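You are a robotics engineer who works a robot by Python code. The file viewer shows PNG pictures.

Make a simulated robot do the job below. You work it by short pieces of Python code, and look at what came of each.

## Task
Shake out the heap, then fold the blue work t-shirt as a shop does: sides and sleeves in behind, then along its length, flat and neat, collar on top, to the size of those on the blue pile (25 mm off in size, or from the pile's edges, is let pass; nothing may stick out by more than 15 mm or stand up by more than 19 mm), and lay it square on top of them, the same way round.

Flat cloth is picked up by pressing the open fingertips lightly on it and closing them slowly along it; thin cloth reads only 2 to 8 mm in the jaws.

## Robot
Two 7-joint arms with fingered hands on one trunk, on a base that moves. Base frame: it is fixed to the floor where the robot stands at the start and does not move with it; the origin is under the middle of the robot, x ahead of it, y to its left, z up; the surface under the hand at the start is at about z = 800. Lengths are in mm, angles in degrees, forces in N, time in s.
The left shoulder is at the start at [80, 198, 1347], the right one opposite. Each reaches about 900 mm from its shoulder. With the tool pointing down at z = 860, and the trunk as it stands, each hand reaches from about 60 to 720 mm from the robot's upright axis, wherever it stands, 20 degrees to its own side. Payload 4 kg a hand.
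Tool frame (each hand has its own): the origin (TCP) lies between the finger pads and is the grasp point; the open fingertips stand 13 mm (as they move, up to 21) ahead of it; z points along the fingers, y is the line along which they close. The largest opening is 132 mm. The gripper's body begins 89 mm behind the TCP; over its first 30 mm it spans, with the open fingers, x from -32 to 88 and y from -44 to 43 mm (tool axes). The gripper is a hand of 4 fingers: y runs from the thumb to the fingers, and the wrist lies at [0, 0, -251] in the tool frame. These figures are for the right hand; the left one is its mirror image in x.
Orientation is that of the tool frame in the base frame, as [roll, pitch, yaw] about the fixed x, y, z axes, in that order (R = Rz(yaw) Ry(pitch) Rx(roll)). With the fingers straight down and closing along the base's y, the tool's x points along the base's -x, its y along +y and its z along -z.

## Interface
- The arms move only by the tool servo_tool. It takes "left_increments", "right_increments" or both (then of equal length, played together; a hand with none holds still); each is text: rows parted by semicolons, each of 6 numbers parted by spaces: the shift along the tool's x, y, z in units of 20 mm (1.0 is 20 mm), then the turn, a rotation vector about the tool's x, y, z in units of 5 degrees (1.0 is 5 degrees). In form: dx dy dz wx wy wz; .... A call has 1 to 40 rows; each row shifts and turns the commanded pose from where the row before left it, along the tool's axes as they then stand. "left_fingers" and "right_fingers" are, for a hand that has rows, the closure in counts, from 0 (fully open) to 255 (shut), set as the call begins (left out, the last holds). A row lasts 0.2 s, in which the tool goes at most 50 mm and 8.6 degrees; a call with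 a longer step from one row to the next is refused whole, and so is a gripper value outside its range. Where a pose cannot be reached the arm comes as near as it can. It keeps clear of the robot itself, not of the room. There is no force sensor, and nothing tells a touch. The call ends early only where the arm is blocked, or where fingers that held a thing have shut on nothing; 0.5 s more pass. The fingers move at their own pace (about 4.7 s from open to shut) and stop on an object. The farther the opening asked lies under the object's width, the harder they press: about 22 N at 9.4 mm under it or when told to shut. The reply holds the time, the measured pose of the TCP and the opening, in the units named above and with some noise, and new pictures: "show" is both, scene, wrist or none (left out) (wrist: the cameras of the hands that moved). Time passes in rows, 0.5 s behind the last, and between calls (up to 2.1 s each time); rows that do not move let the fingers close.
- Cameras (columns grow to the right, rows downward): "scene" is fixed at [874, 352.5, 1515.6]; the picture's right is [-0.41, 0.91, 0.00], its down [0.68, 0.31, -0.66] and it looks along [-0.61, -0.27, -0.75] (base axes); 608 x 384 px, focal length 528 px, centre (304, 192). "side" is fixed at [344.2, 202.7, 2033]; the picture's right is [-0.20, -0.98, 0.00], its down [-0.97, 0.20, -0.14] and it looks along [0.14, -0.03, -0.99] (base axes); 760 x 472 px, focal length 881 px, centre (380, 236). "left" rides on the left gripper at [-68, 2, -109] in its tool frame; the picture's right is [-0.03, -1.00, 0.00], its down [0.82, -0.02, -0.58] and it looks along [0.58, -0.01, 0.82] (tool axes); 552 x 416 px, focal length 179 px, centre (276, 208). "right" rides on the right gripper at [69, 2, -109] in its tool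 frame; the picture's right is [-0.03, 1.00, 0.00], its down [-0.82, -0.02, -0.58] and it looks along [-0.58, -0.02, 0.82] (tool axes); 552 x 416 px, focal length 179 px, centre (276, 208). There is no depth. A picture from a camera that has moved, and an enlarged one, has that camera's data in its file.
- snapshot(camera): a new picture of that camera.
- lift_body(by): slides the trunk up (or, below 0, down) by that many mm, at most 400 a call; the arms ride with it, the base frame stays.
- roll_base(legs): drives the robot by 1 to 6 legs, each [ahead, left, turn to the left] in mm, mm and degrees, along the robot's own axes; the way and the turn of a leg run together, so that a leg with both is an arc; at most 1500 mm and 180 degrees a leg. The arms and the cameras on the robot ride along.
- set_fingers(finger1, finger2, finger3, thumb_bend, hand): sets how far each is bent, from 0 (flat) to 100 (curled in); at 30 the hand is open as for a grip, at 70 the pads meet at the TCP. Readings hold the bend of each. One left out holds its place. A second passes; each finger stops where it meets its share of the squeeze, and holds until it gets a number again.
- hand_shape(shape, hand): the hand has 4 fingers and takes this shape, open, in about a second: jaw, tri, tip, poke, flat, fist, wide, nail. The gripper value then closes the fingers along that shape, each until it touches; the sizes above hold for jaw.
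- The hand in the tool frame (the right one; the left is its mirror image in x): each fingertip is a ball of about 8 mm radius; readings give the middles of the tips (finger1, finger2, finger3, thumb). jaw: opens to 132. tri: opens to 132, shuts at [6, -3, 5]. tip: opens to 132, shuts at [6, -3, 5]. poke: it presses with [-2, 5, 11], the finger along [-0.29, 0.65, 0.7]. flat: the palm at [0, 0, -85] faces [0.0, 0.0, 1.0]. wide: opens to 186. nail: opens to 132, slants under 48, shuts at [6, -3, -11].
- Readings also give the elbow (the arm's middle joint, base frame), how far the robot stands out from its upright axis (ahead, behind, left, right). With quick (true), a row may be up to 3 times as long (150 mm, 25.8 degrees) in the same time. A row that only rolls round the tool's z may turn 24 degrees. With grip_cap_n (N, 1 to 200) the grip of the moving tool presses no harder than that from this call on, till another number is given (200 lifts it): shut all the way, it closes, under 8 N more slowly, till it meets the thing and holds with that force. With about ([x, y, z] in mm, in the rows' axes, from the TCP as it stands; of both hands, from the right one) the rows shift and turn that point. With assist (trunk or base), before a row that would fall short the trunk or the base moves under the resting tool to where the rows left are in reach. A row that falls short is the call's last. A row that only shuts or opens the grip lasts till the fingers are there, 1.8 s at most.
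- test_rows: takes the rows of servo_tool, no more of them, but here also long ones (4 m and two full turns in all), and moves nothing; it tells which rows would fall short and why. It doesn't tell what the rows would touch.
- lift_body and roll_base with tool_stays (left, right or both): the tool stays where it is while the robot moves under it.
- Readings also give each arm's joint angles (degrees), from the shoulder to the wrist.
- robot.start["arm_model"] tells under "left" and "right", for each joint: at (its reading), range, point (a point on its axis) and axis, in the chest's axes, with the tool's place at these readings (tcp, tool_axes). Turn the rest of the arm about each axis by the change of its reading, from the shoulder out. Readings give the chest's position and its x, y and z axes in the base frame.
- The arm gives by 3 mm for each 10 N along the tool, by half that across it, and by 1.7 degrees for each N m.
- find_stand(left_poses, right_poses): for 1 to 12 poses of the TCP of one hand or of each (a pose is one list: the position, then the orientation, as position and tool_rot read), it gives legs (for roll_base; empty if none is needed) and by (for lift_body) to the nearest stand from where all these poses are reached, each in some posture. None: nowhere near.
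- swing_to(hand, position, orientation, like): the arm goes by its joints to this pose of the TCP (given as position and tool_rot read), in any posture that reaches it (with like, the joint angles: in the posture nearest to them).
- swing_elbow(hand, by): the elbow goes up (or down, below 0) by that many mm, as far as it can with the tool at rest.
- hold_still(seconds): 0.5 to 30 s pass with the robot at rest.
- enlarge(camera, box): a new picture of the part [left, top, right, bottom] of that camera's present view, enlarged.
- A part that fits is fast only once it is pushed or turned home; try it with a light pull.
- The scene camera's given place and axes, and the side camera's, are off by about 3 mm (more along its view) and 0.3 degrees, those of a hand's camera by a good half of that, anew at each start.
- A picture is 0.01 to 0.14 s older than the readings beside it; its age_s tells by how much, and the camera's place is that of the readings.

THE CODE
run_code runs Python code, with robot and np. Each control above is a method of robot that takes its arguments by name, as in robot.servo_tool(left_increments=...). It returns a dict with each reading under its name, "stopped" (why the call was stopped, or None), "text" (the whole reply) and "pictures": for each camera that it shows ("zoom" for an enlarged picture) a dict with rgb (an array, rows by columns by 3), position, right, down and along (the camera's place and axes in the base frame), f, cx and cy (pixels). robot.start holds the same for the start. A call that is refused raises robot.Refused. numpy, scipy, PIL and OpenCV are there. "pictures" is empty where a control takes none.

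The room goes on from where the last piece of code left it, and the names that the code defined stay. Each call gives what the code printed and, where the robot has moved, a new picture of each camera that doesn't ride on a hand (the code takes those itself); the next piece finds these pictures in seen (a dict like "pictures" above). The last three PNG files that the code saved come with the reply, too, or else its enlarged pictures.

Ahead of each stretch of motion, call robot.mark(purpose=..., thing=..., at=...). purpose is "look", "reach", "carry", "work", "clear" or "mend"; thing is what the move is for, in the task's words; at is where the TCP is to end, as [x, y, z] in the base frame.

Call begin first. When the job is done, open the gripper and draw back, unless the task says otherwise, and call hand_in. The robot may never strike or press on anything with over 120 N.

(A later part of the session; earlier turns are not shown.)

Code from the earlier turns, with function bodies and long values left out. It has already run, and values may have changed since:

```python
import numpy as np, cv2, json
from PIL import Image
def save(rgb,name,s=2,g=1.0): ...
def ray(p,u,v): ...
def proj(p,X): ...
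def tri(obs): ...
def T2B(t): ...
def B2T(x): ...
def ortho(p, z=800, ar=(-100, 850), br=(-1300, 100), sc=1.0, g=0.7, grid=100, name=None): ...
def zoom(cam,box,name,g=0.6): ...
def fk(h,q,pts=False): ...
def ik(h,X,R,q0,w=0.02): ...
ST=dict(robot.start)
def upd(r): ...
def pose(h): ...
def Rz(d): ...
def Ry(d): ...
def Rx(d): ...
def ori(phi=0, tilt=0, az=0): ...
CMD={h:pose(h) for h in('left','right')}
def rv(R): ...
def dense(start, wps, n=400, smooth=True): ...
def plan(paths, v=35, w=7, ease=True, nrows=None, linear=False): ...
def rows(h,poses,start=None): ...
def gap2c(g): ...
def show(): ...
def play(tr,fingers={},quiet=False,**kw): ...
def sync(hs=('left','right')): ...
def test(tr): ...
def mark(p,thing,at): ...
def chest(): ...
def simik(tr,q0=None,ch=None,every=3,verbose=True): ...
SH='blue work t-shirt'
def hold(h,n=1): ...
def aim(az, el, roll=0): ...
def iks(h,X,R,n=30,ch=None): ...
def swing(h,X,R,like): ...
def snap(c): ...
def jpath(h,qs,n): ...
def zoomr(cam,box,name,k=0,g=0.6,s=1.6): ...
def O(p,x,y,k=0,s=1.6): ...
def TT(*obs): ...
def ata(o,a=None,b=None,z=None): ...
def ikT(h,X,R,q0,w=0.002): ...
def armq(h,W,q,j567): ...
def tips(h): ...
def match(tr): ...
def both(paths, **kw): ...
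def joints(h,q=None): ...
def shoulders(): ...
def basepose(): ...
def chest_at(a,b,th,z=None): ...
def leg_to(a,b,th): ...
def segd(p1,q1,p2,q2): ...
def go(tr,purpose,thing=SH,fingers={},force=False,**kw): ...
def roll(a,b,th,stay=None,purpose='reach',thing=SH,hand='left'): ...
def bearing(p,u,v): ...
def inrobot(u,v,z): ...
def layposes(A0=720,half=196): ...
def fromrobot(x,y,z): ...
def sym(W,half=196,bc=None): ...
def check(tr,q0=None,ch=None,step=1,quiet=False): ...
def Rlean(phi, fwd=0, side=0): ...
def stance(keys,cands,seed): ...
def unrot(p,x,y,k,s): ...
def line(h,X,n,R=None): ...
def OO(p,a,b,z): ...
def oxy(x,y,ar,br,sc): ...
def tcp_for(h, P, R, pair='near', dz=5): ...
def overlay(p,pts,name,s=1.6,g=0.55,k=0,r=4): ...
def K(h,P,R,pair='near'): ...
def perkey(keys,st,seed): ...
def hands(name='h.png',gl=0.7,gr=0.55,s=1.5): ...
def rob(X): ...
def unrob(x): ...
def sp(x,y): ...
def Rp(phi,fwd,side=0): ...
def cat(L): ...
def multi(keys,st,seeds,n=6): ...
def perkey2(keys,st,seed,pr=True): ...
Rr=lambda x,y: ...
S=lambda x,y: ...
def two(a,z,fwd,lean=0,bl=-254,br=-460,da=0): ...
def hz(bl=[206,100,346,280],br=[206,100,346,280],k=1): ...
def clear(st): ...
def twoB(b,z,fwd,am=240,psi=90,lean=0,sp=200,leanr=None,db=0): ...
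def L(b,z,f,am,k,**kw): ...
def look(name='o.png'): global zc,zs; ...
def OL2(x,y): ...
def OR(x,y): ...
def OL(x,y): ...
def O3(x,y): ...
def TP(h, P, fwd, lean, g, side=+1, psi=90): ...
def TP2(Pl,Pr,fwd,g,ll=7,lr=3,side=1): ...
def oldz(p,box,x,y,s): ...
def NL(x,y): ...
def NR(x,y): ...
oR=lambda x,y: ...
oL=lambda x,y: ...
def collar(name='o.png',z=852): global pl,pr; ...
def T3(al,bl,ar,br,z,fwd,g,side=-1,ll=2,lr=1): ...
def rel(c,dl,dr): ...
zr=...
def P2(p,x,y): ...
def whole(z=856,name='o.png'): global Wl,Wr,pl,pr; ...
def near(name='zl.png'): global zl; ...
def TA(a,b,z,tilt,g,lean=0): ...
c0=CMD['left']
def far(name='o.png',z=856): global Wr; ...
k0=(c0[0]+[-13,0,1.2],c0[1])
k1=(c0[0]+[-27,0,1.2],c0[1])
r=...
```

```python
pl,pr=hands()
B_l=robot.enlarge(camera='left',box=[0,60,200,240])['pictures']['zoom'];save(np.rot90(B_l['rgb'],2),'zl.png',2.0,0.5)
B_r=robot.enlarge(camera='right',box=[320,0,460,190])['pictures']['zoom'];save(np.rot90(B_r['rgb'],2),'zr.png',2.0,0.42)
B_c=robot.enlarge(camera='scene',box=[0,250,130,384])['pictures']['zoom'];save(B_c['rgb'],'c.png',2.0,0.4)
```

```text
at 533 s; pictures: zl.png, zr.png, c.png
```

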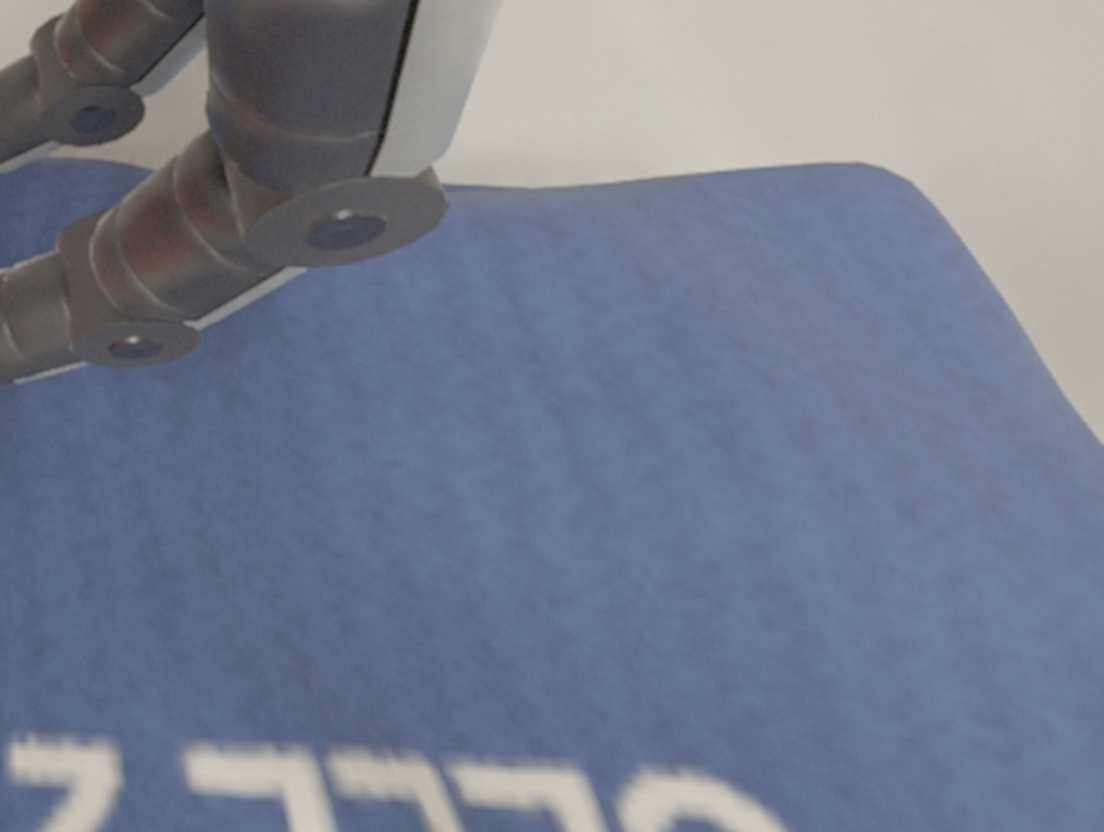

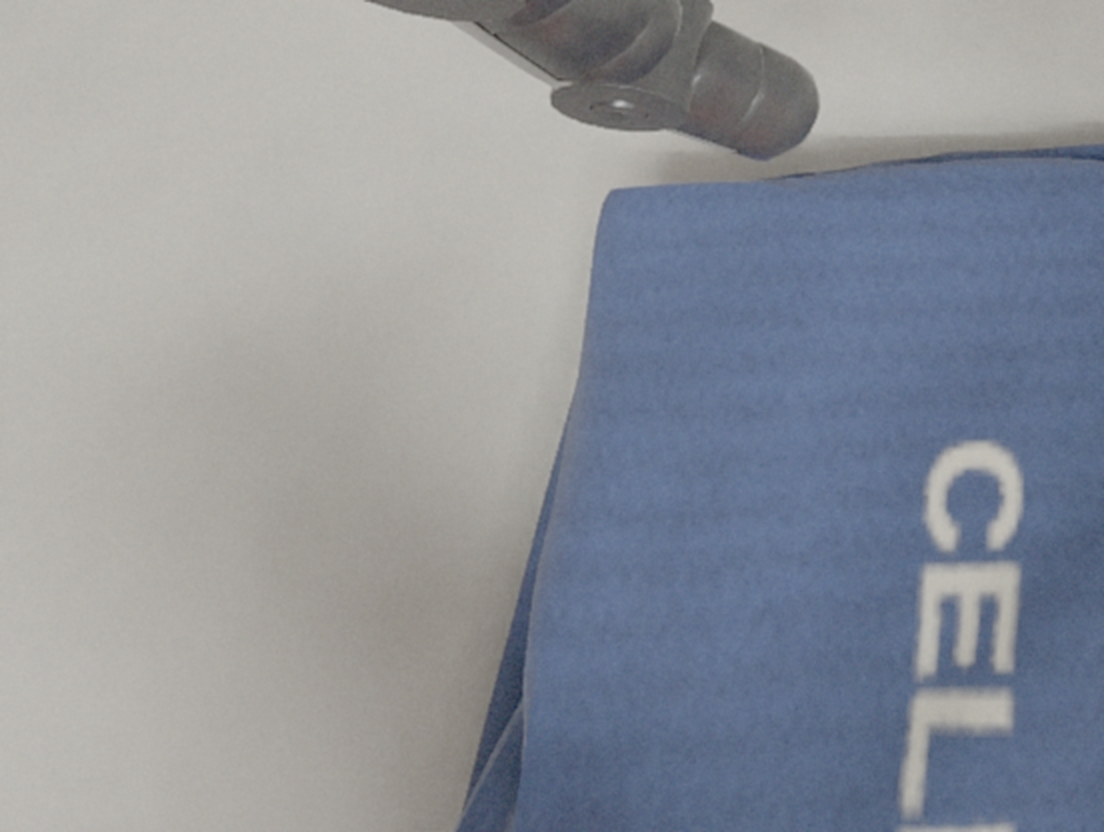

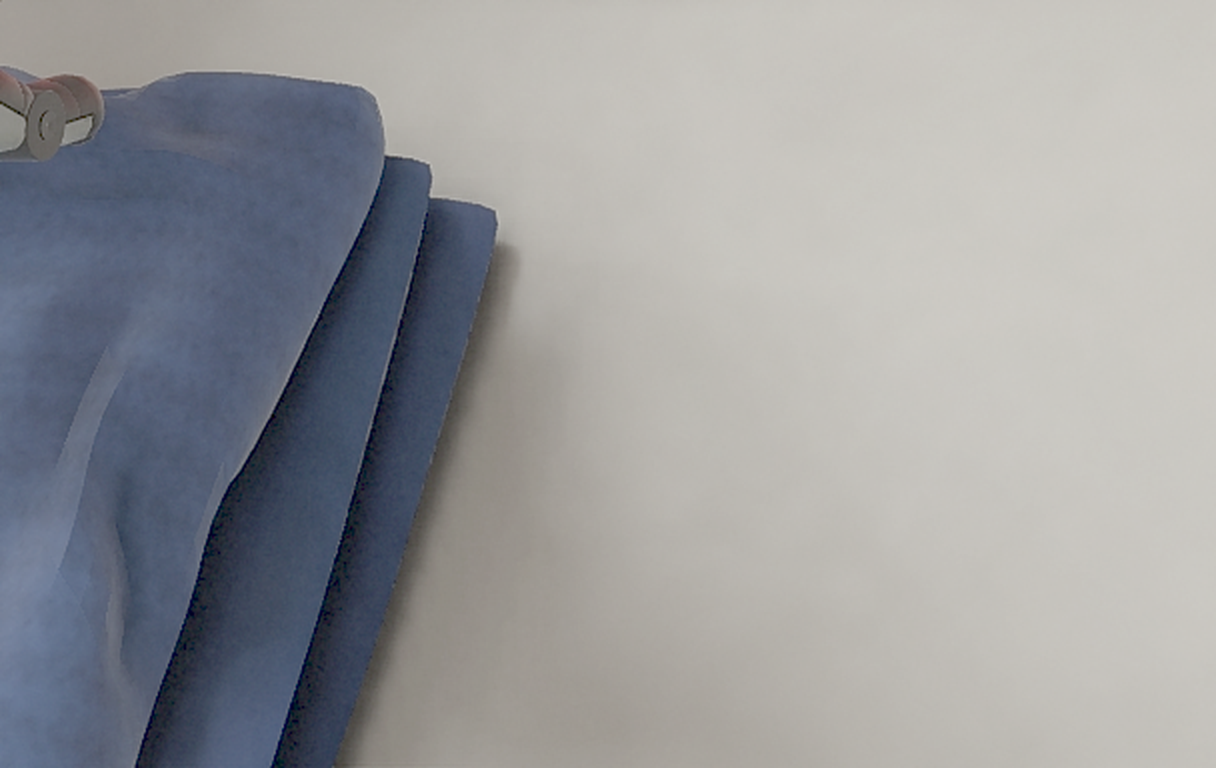

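```python
print('far corner',TT(P2(B_l,880,168),P2(B_r,612,190)))
print('C foot',TT(P2(B_l,700,770),P2(B_r,924,497)))
print('E heel',TT(P2(B_l,585,765),P2(B_r,920,565)))
print('L heel',TT(P2(B_l,418,757),P2(B_r,913,692)))
def sil(p,pts,aq,z):
    P=np.array([ata(P2(p,x,y),z=z) for x,y in pts]);o=np.argsort(P[:,0]);return np.interp(aq,P[o,0],P[o,1])
Ls=[(450,186),(540,189),(620,182),(700,173),(780,166),(850,163),(885,168)]
Rs=[(610,195),(598,230),(590,300),(578,380),(562,460),(540,550),(527,640),(522,720),(518,800)]
for aq in(250,280,310,340,360):
    print(aq,[(z,round(sil(B_l,Ls,aq,z)),round(sil(B_r,Rs,aq,z))) for z in(855,865,875,885)])
```

```text
far corner (array([ 366.5, -658. ,  882.1]), [[-0.0, 3.7], [-2.6, -0.3]])
C foot (array([ 275. , -772. ,  863.4]), [[0.0, 1.5], [-0.7, -0.3]])
E heel (array([ 258.8, -771.5,  859.6]), [[-0.0, 2.8], [-1.4, -0.5]])
L heel (array([ 231.6, -771. ,  857.5]), [[-0.2, 2.9], [-1.5, -0.6]])
250 [(855, -651, -651), (865, -657, -658), (875, -664, -664), (885, -671, -671)]
280 [(855, -651, -648), (865, -657, -654), (875, -664, -661), (885, -671, -667)]
310 [(855, -651, -645), (865, -656, -652), (875, -661, -658), (885, -667, -665)]
340 [(855, -647, -640), (865, -652, -647), (875, -657, -653), (885, -662, -660)]
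360 [(855, -643, -636), (865, -649, -643), (875, -655, -650), (885, -662, -658)]
at 533 s; pictures: none, as the robot has not moved
```

```python
def TR(a,b,z,fwd=28,g=40,psi=90,lean=0): return TP('right',(a,b,z),fwd,lean,g,-1,psi)
ch=chest();q0={h:np.array(ST[h+'_joint angles']) for h in('left','right')}
for f in(20,28,35):
    check({'right':[TR(348,-720,950,f),TR(348,-670,900,f),TR(348,-662,853,f)]},quiet=True);print(f,check.W['right'],round(check.d),check.q['right'].round())
tr=plan({'right':[TR(348,-745,965,22),TR(348,-682,918,30),TR(348,-672,899,30)]},v=22,w=5)
r=go(tr,'mend',SH,fingers={'right':gap2c(40)})
print(tips('right'))
def farz(name='zr.png'):
    global zr
    zr=robot.enlarge(camera='right',box=[160,50,400,280])['pictures']['zoom'];save(np.rot90(zr['rgb'],2),name,2.0,0.42)
farz()
B_l=robot.enlarge(camera='left',box=[0,60,200,240])['pictures']['zoom'];save(np.rot90(B_l['rgb'],2),'zl.png',2.0,0.5)
```

```text
20 {'err': np.float64(60.20145259320837), 'j2': np.float64(67.62251389282787), 'marg': np.float64(87.62728200020415), 'wb': np.float64(-680.9980240926392), 'zmin': np.float64(1116.4369999804173), 'body': np.float64(335.36482009906143)} 195 [-16.  68. -12.  19.  26. -58. -15.]
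28 {'err': np.float64(44.64748289591463), 'j2': np.float64(48.028067295523584), 'marg': np.float64(84.2462274375789), 'wb': np.float64(-668.6193736186177), 'zmin': np.float64(1102.6978804642924), 'body': np.float64(320.70275448827374)} 202 [-14.  66. -12.  19.  30. -52. -22.]
35 {'err': np.float64(32.38698553013879), 'j2': np.float64(37.04535493844007), 'marg': np.float64(87.2832072478856), 'wb': np.float64(-659.4679186543536), 'zmin': np.float64(1087.6408476616602), 'body': np.float64(306.0811718006737)} 207 [-13.  65. -12.  19.  35. -46. -30.]
right end q [-13.  70. -12.  19.  33. -57. -21.] {'err': 20, 'j2': 33, 'marg': 38, 'wb': -667, 'zmin': 1138, 'body': 301}
arms apart 214 NOT OK
right hand would fall short: row 11, 12, 13 (row 11: the arm is stretched; short by 22.0 mm and 2.0 degrees; the last pose is in reach with the trunk moved by -100.0 mm; with assist the robot looks for a place from which the rows are in reach)
NOT RUN
[[ 329.9 -786.7 1040.1]
 [ 365.7 -788.5 1039.8]
 [ 365.2 -871.4 1031.7]
 [ 328.9 -870.4 1030.8]]
at 533 s; pictures: scene, side, zr.png, zl.png
```

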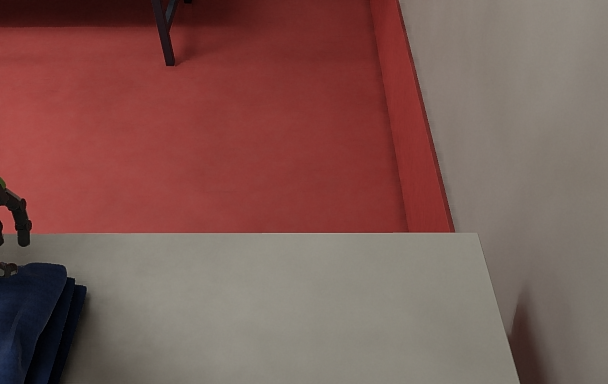

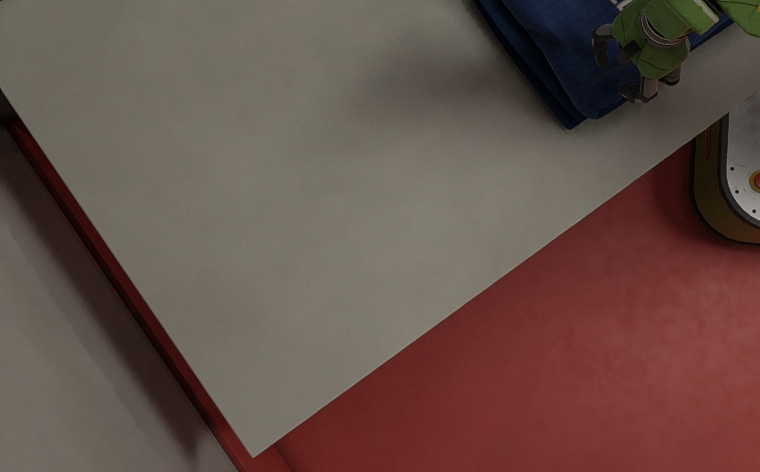

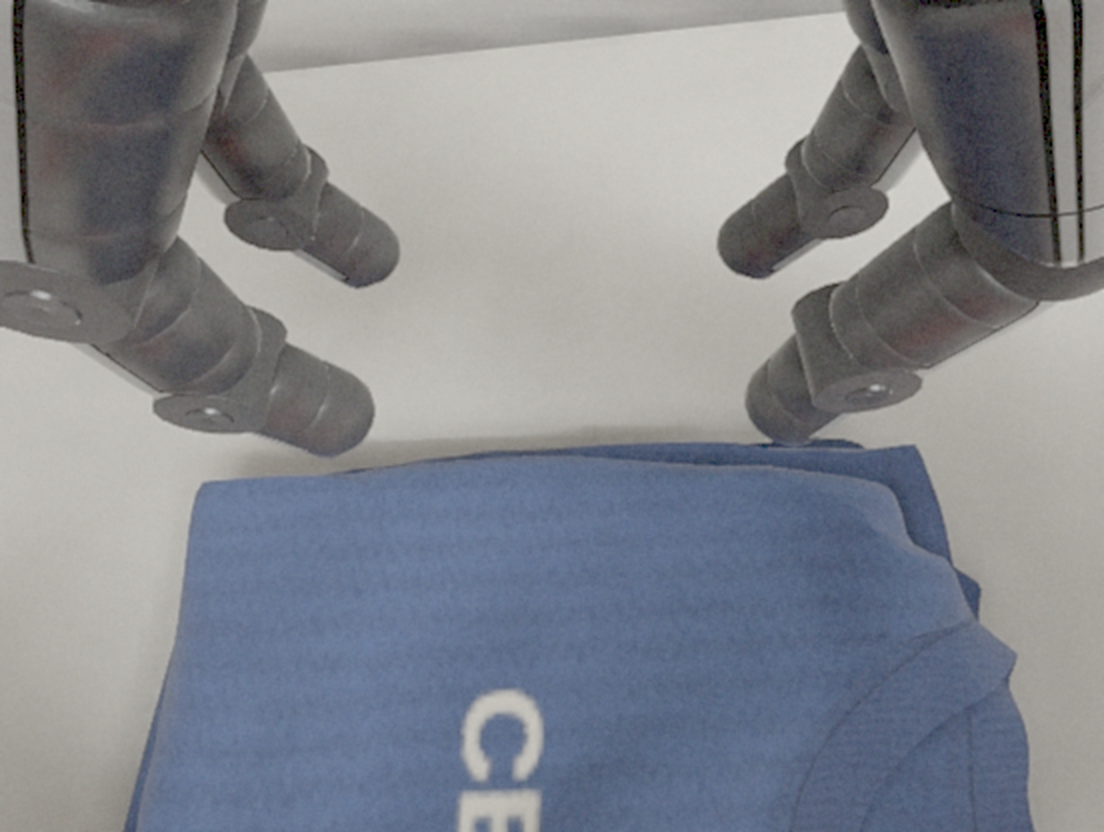

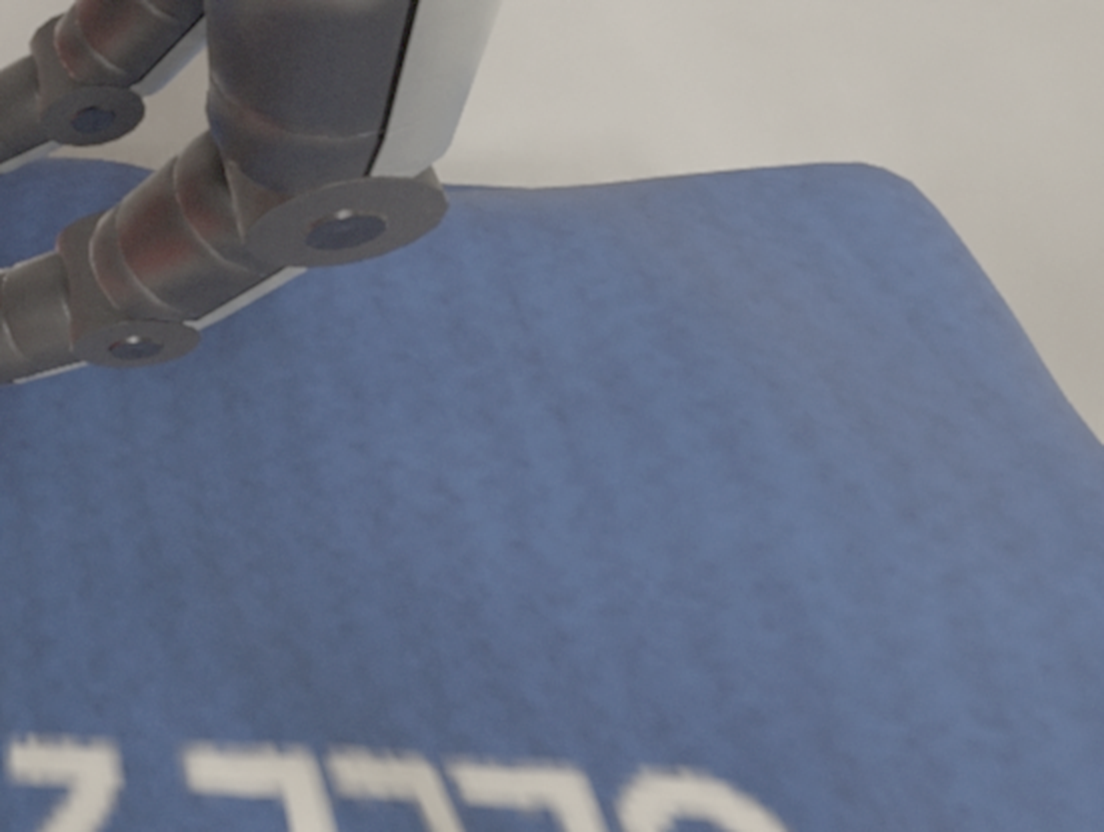

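```python
bp=basepose()
for zt in(1290,1259,1230):
    for f,psi in[(30,90),(36,90),(30,80)]:
        keys={'right':[(CMD['right'][0]-[0,0,1359-zt],CMD['right'][1]),TR(348,-745,925,22,40,psi),TR(348,-672,899,f,40,psi),TR(348,-662,853,f,40,psi)],'left':[CMD['left']]*4}
        print(f,psi,end=' ');perkey2(keys,(round(bp[0]),round(bp[1]),48.2,zt),q0)
```

```text
30 90 (-161, -1262, 48.2, 1290) 257/0/276/36/17 224/0/276/38/17 220/7/276/38/17 211/22/276/38/17 [  -4.   17.   66.   17.   45. -126.   -0.] [-14.  72. -12.  19.  33. -59. -20.]
36 90 (-161, -1262, 48.2, 1290) 257/0/276/36/17 224/0/276/38/17 224/0/276/38/17 217/11/276/38/17 [  -4.   17.   66.   17.   45. -126.   -0.] [-12.  71. -12.  19.  37. -54. -26.]
30 80 (-161, -1262, 48.2, 1290) 257/0/276/36/17 228/0/276/38/17 216/2/276/38/17 207/18/276/38/17 [  -4.   17.   66.   17.   45. -126.   -0.] [-15.  72. -12.  19.  26. -57.  -7.]
30 90 (-161, -1262, 48.2, 1259) 257/0/278/34/18 224/0/278/34/18 222/2/278/34/18 214/16/278/34/18 [  -4.   19.   71.   14.   48. -130.    2.] [-13.  75. -12.  19.  34. -63. -17.]
36 90 (-161, -1262, 48.2, 1259) 257/0/278/34/18 224/0/278/34/18 224/0/278/34/18 221/3/278/34/18 [  -4.   19.   71.   14.   48. -130.    2.] [-12.  74. -12.  19.  38. -58. -24.]
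30 80 (-161, -1262, 48.2, 1259) 257/0/278/34/18 228/0/278/34/18 217/0/278/34/18 209/11/278/34/18 [  -4.   19.   71.   14.   48. -130.    2.] [-15.  75. -12.  19.  27. -61.  -5.]
30 90 (-161, -1262, 48.2, 1230) 257/0/282/30/20 224/0/282/30/20 224/0/282/30/20 217/10/282/30/20 [  -4.   21.   74.   11.   50. -133.    5.] [-13.  77. -12.  19.  34. -67. -16.]
36 90 (-161, -1262, 48.2, 1230) 257/0/282/30/20 224/0/282/30/20 224/0/282/30/20 223/0/282/30/20 [  -4.   21.   74.   11.   50. -133.    5.] [-12.  68.  -2.  20.  38. -65. -19.]
30 80 (-161, -1262, 48.2, 1230) 257/0/282/30/20 228/0/282/30/20 217/0/282/30/20 212/6/282/30/20 [  -4.   21.   74.   11.   50. -133.    5.] [-15.  77. -12.  19.  28. -64.  -3.]
at 533 s; pictures: none, as the robot has not moved
```

```python
keys={'right':[TR(348,-720,950,22),TR(348,-672,899,28),TR(348,-662,853,28)],'left':[(CMD['left'][0]+[20,70,0],CMD['left'][1])]*3}
perkey2(keys,(-141,-1192,48.2,1359),q0);print(clear((-141,-1192,48.2)))
r=roll(-141,-1192,48.2,purpose='mend',thing=SH,hand='right')
if not r['stopped']:
    tr=plan({'right':[TR(352,-715,955,20),TR(349,-678,915,28),TR(348,-672,899,28)]},v=22,w=5)
    r=go(tr,'mend',SH,fingers={'right':gap2c(40)})
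    print(tips('right'))
    farz()
    B_l=robot.enlarge(camera='left',box=[0,0,240,200])['pictures']['zoom'];save(np.rot90(B_l['rgb'],2),'zl.png',2.0,0.5)
```

```text
(-141, -1192, 48.2, 1359) 213/0/275/48/17 204/0/275/48/17 205/0/275/48/17 [  -4.   17.   56.   21.   39. -115.   -6.] [-12.  53.   3.  21.  34. -63. -20.]
(122, 84)
leg [65.2, 31.6, 0.0] stopped None base [ -136.6 -1193.3    48.1] t 534.5
left [ 146.3 -630.   922. ] err [21.4 71.  -0.5] 0.3 deg gap 30.6 q [-3.4, 14.3, 58.6, 22.4, 39.3, -115.7, -6.3]
right [ 368.2 -758.6 1038.3] err [20.7 71.4 -1.7] 0.2 deg gap 69.1 q [-9.3, 31.5, 50.8, 25.5, 49.4, -128.5, 14.5]
right end q [-12.  36.  23.  31.  37. -78. -11.] {'err': 0, 'j2': 31, 'marg': 38, 'wb': -650, 'zmin': 1138, 'body': 295}
arms apart 203 OK
t 537.0 rows 10
left [ 145.3 -633.3  924. ] err [-1.1 -3.4  2. ] 0.2 deg gap 30.6 q [-3.5, 14.3, 58.5, 22.4, 39.3, -115.7, -6.4]
right [ 346.6 -652.8  918.8] err [-1.4 -3.2  2.2] 0.3 deg gap 40.3 q [-11.9, 35.3, 23.9, 32.1, 37.4, -79.2, -10.4]
[[ 328.7 -625.9  927.1]
 [ 364.7 -625.9  927.1]
 [ 364.3 -675.4  901.3]
 [ 329.3 -675.   901.3]]
at 537 s; pictures: scene, side, zr.png, zl.png
```

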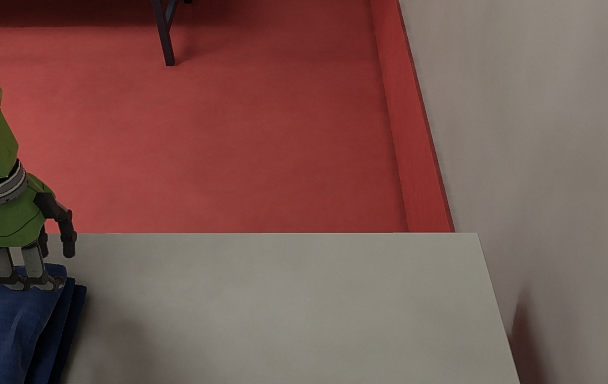

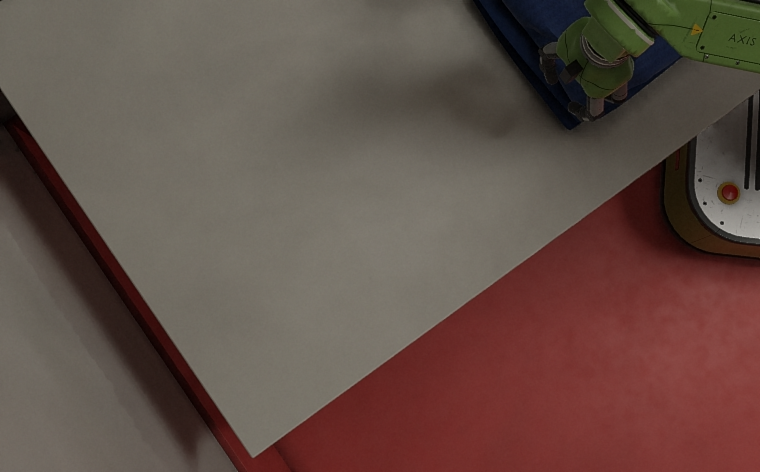

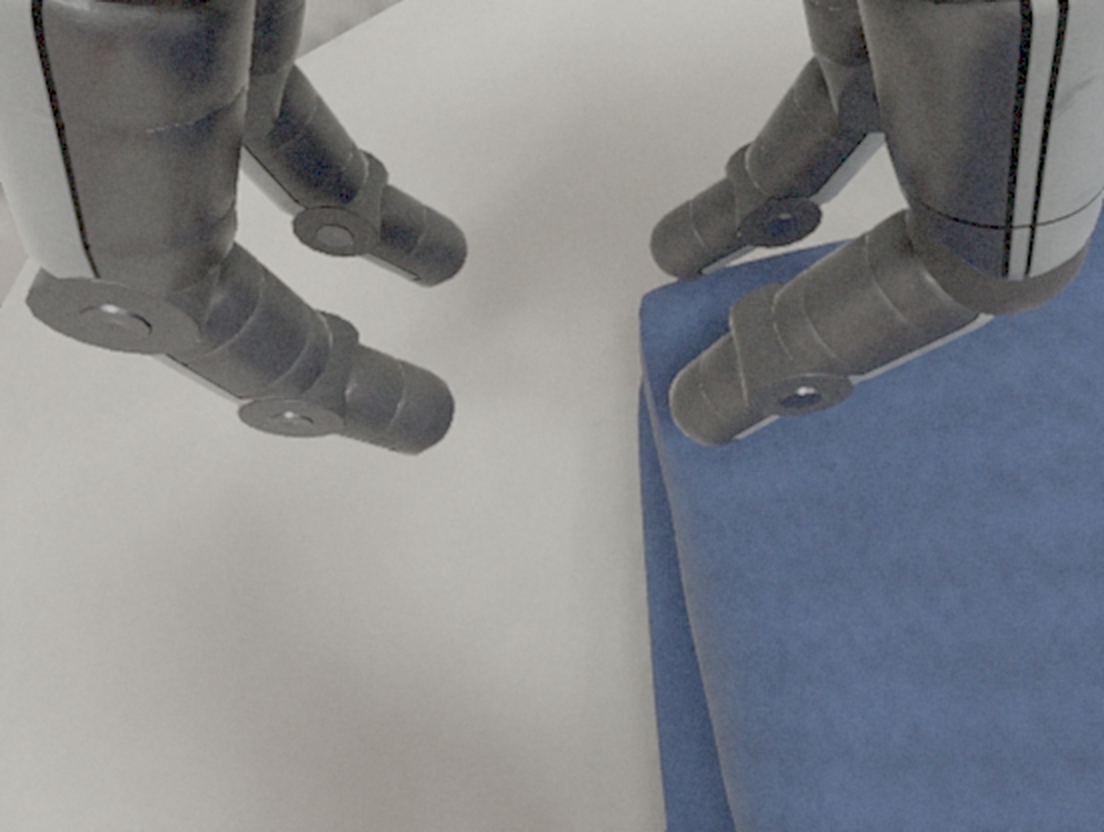

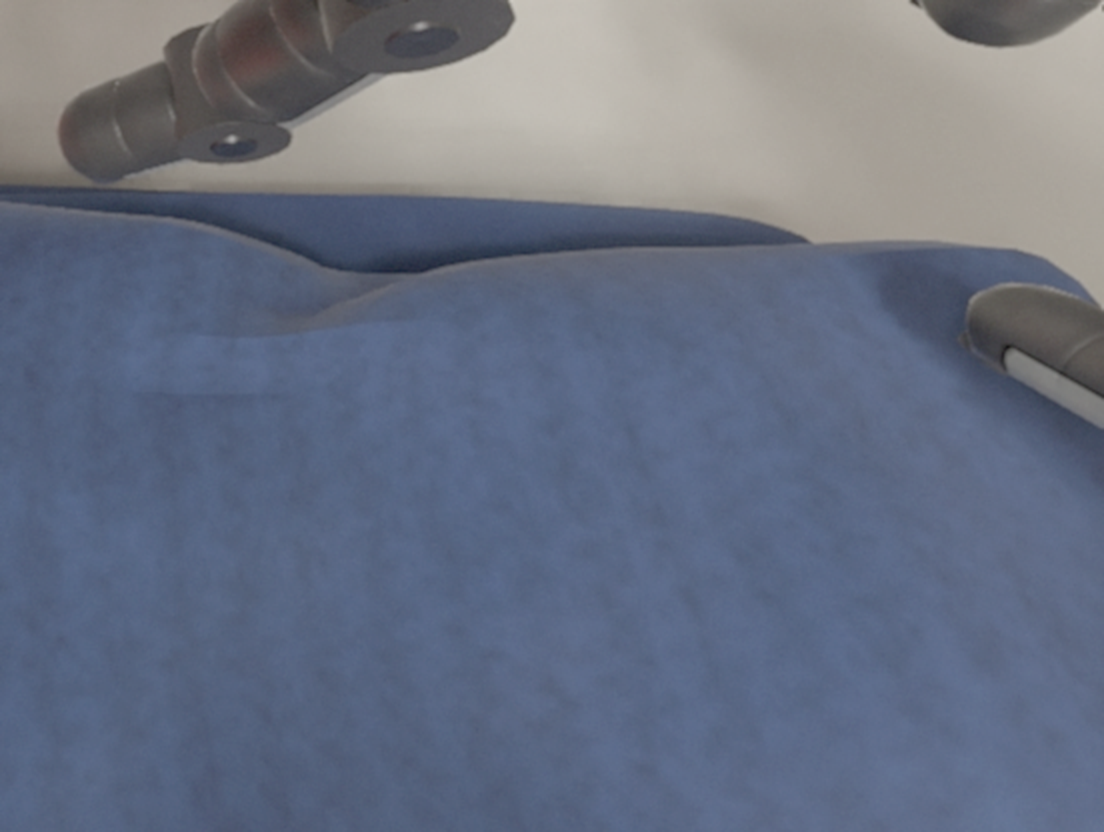

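```python
sync()
tr=plan({'right':[TR(347,-673,885,28),TR(349,-668,868,28),TR(351,-666,856,28)]},v=7,w=5)
tr['right']+=[tr['right'][-1]]*2
r=go(tr,'mend',SH)
print(tips('right'))
farz()
B_l=robot.enlarge(camera='left',box=[0,0,240,200])['pictures']['zoom'];save(np.rot90(B_l['rgb'],2),'zl.png',2.0,0.5)
look('o2.png')
```

```text
right end q [-12.  49.   7.  23.  34. -65. -19.] {'err': 0, 'j2': 37, 'marg': 86, 'wb': -644, 'zmin': 1096, 'body': 303}
arms apart 203 OK
t 539.6 rows 11
left [ 145.2 -633.5  924. ] err [-0.1 -0.2  0. ] 0.0 deg gap 30.6 q [-3.5, 14.4, 58.4, 22.3, 39.3, -115.6, -6.4]
right [ 351.7 -643.1  874.1] err [0.7 0.6 0.5] 0.2 deg gap 38.9 q [-12.1, 47.4, 9.1, 23.4, 34.0, -65.6, -17.9]
[[ 333.8 -616.   882.2]
 [ 369.8 -616.2  882.3]
 [ 369.3 -665.8  856.8]
 [ 333.7 -664.4  856.8]]
at 540 s; pictures: scene, side, zr.png, zl.png, o2.png
```

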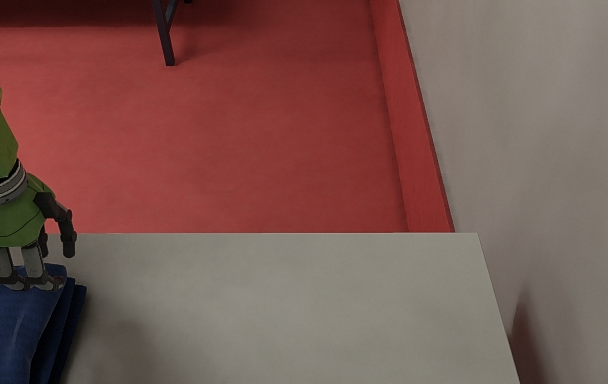

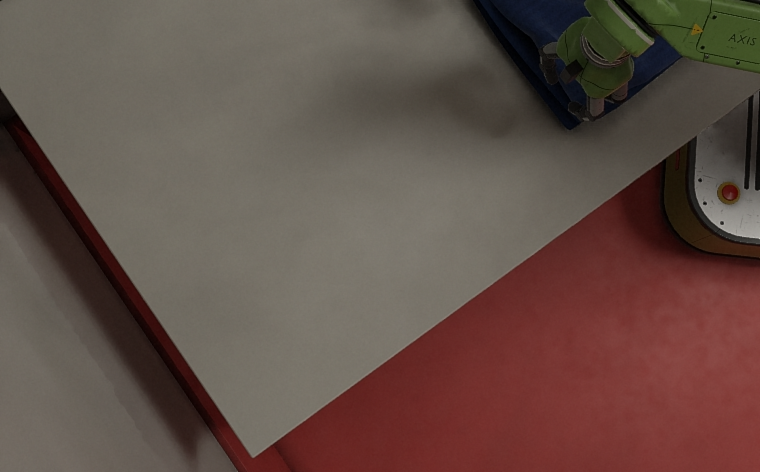

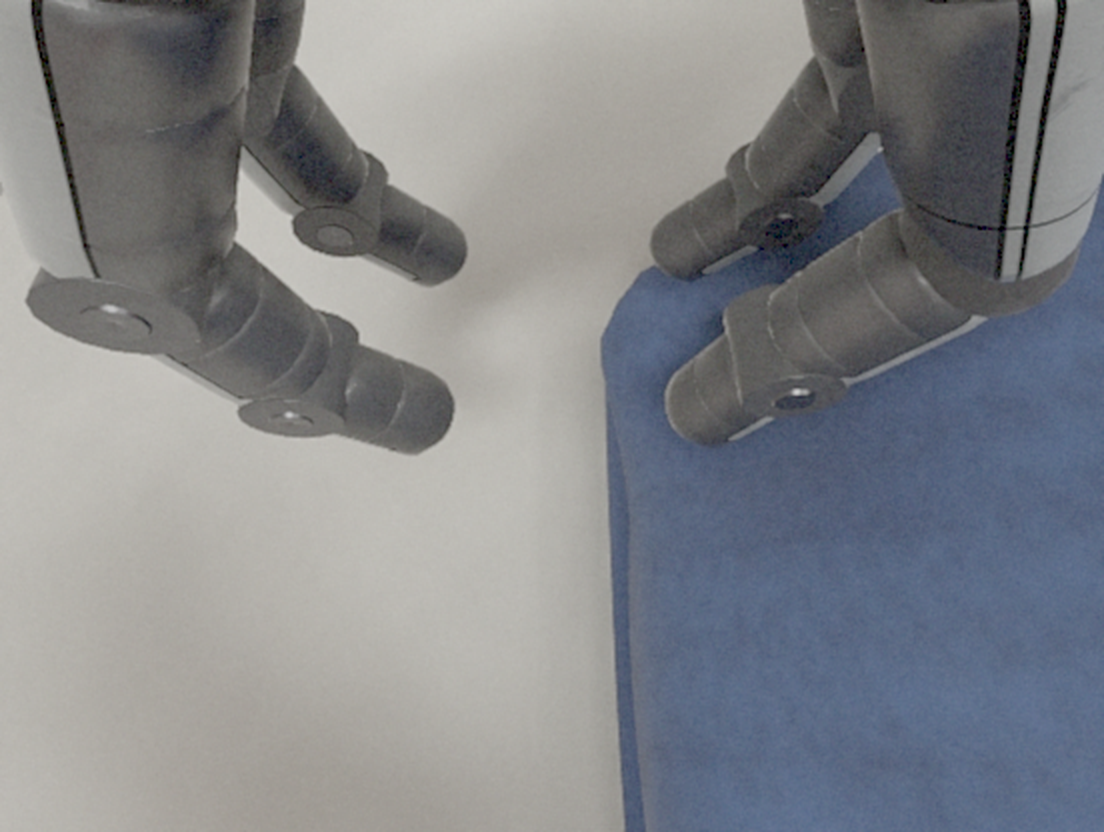

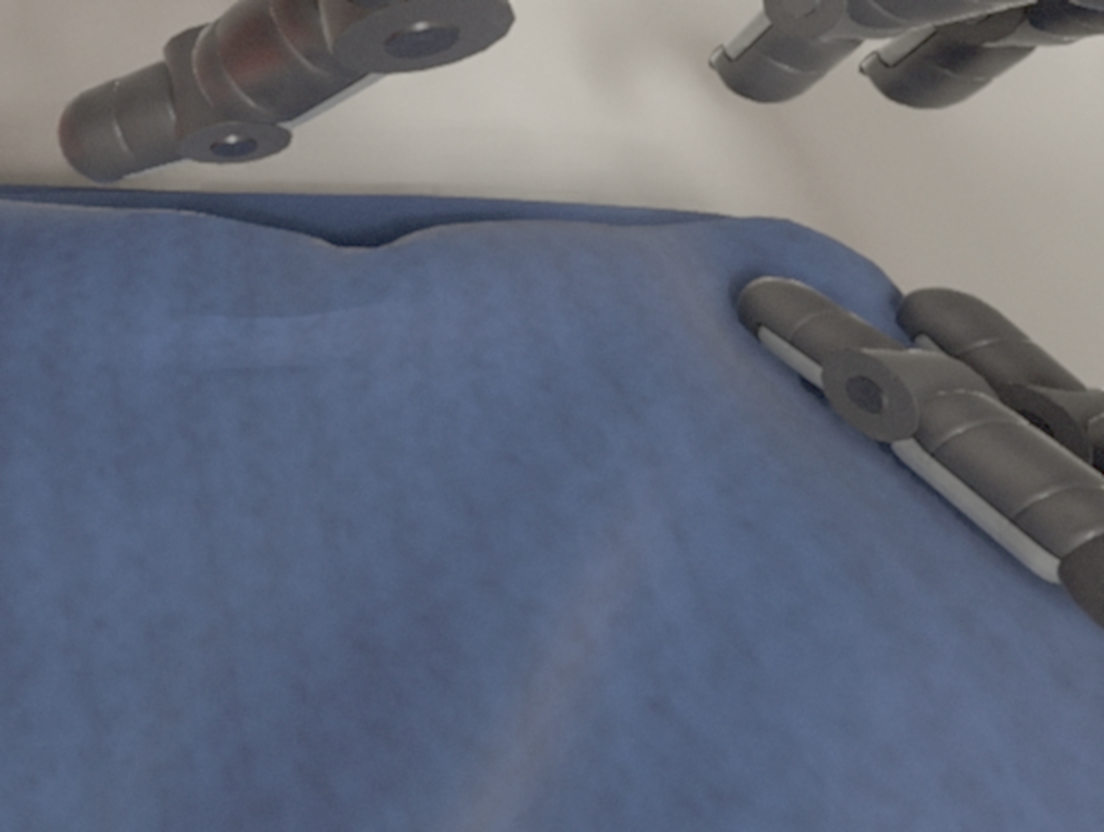

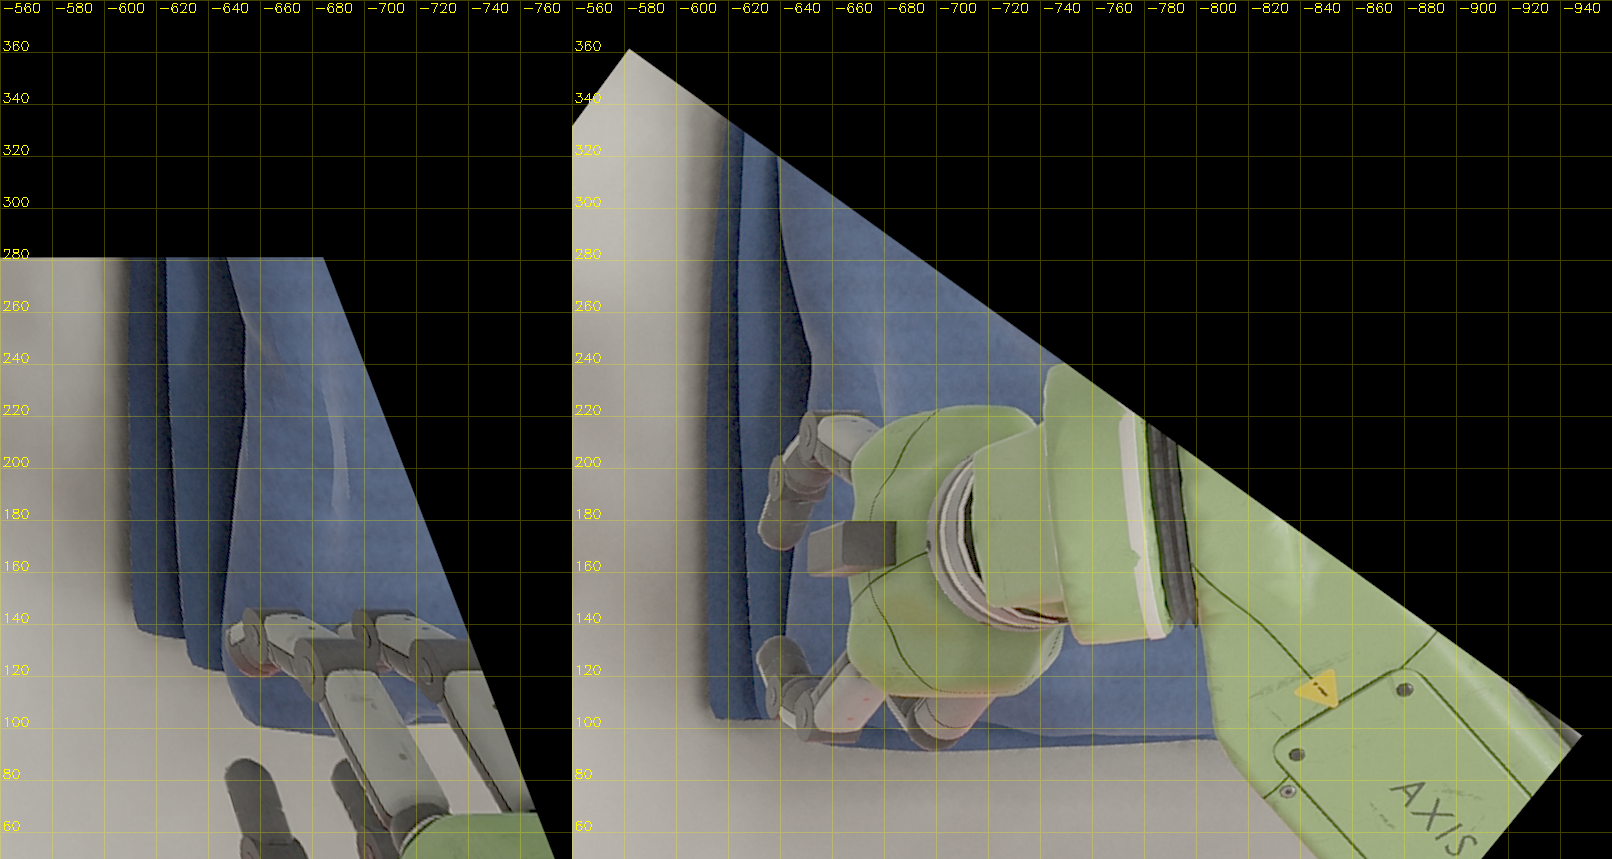

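```python
p=[TR(351,-666,854,28),TR(351,-666,852.5,28),TR(351,-666,852.5,28),TR(351,-666,852.5,28),TR(351,-666,858,28),TR(351,-667,868,28),TR(351,-669,882,28),TR(350,-673,900,28),TR(350,-678,918,28),TR(350,-680,926,28)]
r=go({'right':p},'mend',SH)
print(tips('right'))
farz()
B_l=robot.enlarge(camera='left',box=[0,0,240,200])['pictures']['zoom'];save(np.rot90(B_l['rgb'],2),'zl.png',2.0,0.5)
look('o2.png')
```

```text
right end q [-12.  34.  27.  33.  39. -84.  -8.] {'err': 0, 'j2': 34, 'marg': 80, 'wb': -644, 'zmin': 1092, 'body': 300}
arms apart 206 OK
t 542.0 rows 10
left [ 145.4 -633.3  924. ] err [0.1 0.1 0. ] 0.0 deg gap 30.6 q [-3.5, 14.4, 58.5, 22.3, 39.3, -115.7, -6.4]
right [ 350.3 -657.6  944. ] err [0.3 0.1 0.4] 0.2 deg gap 40.3 q [-11.5, 32.5, 29.6, 33.3, 38.6, -84.0, -7.7]
[[ 332.5 -630.5  952.1]
 [ 368.4 -630.7  952.3]
 [ 368.6 -678.8  926.9]
 [ 331.3 -680.   926.4]]
at 542 s; pictures: scene, side, zr.png, zl.png, o2.png
```

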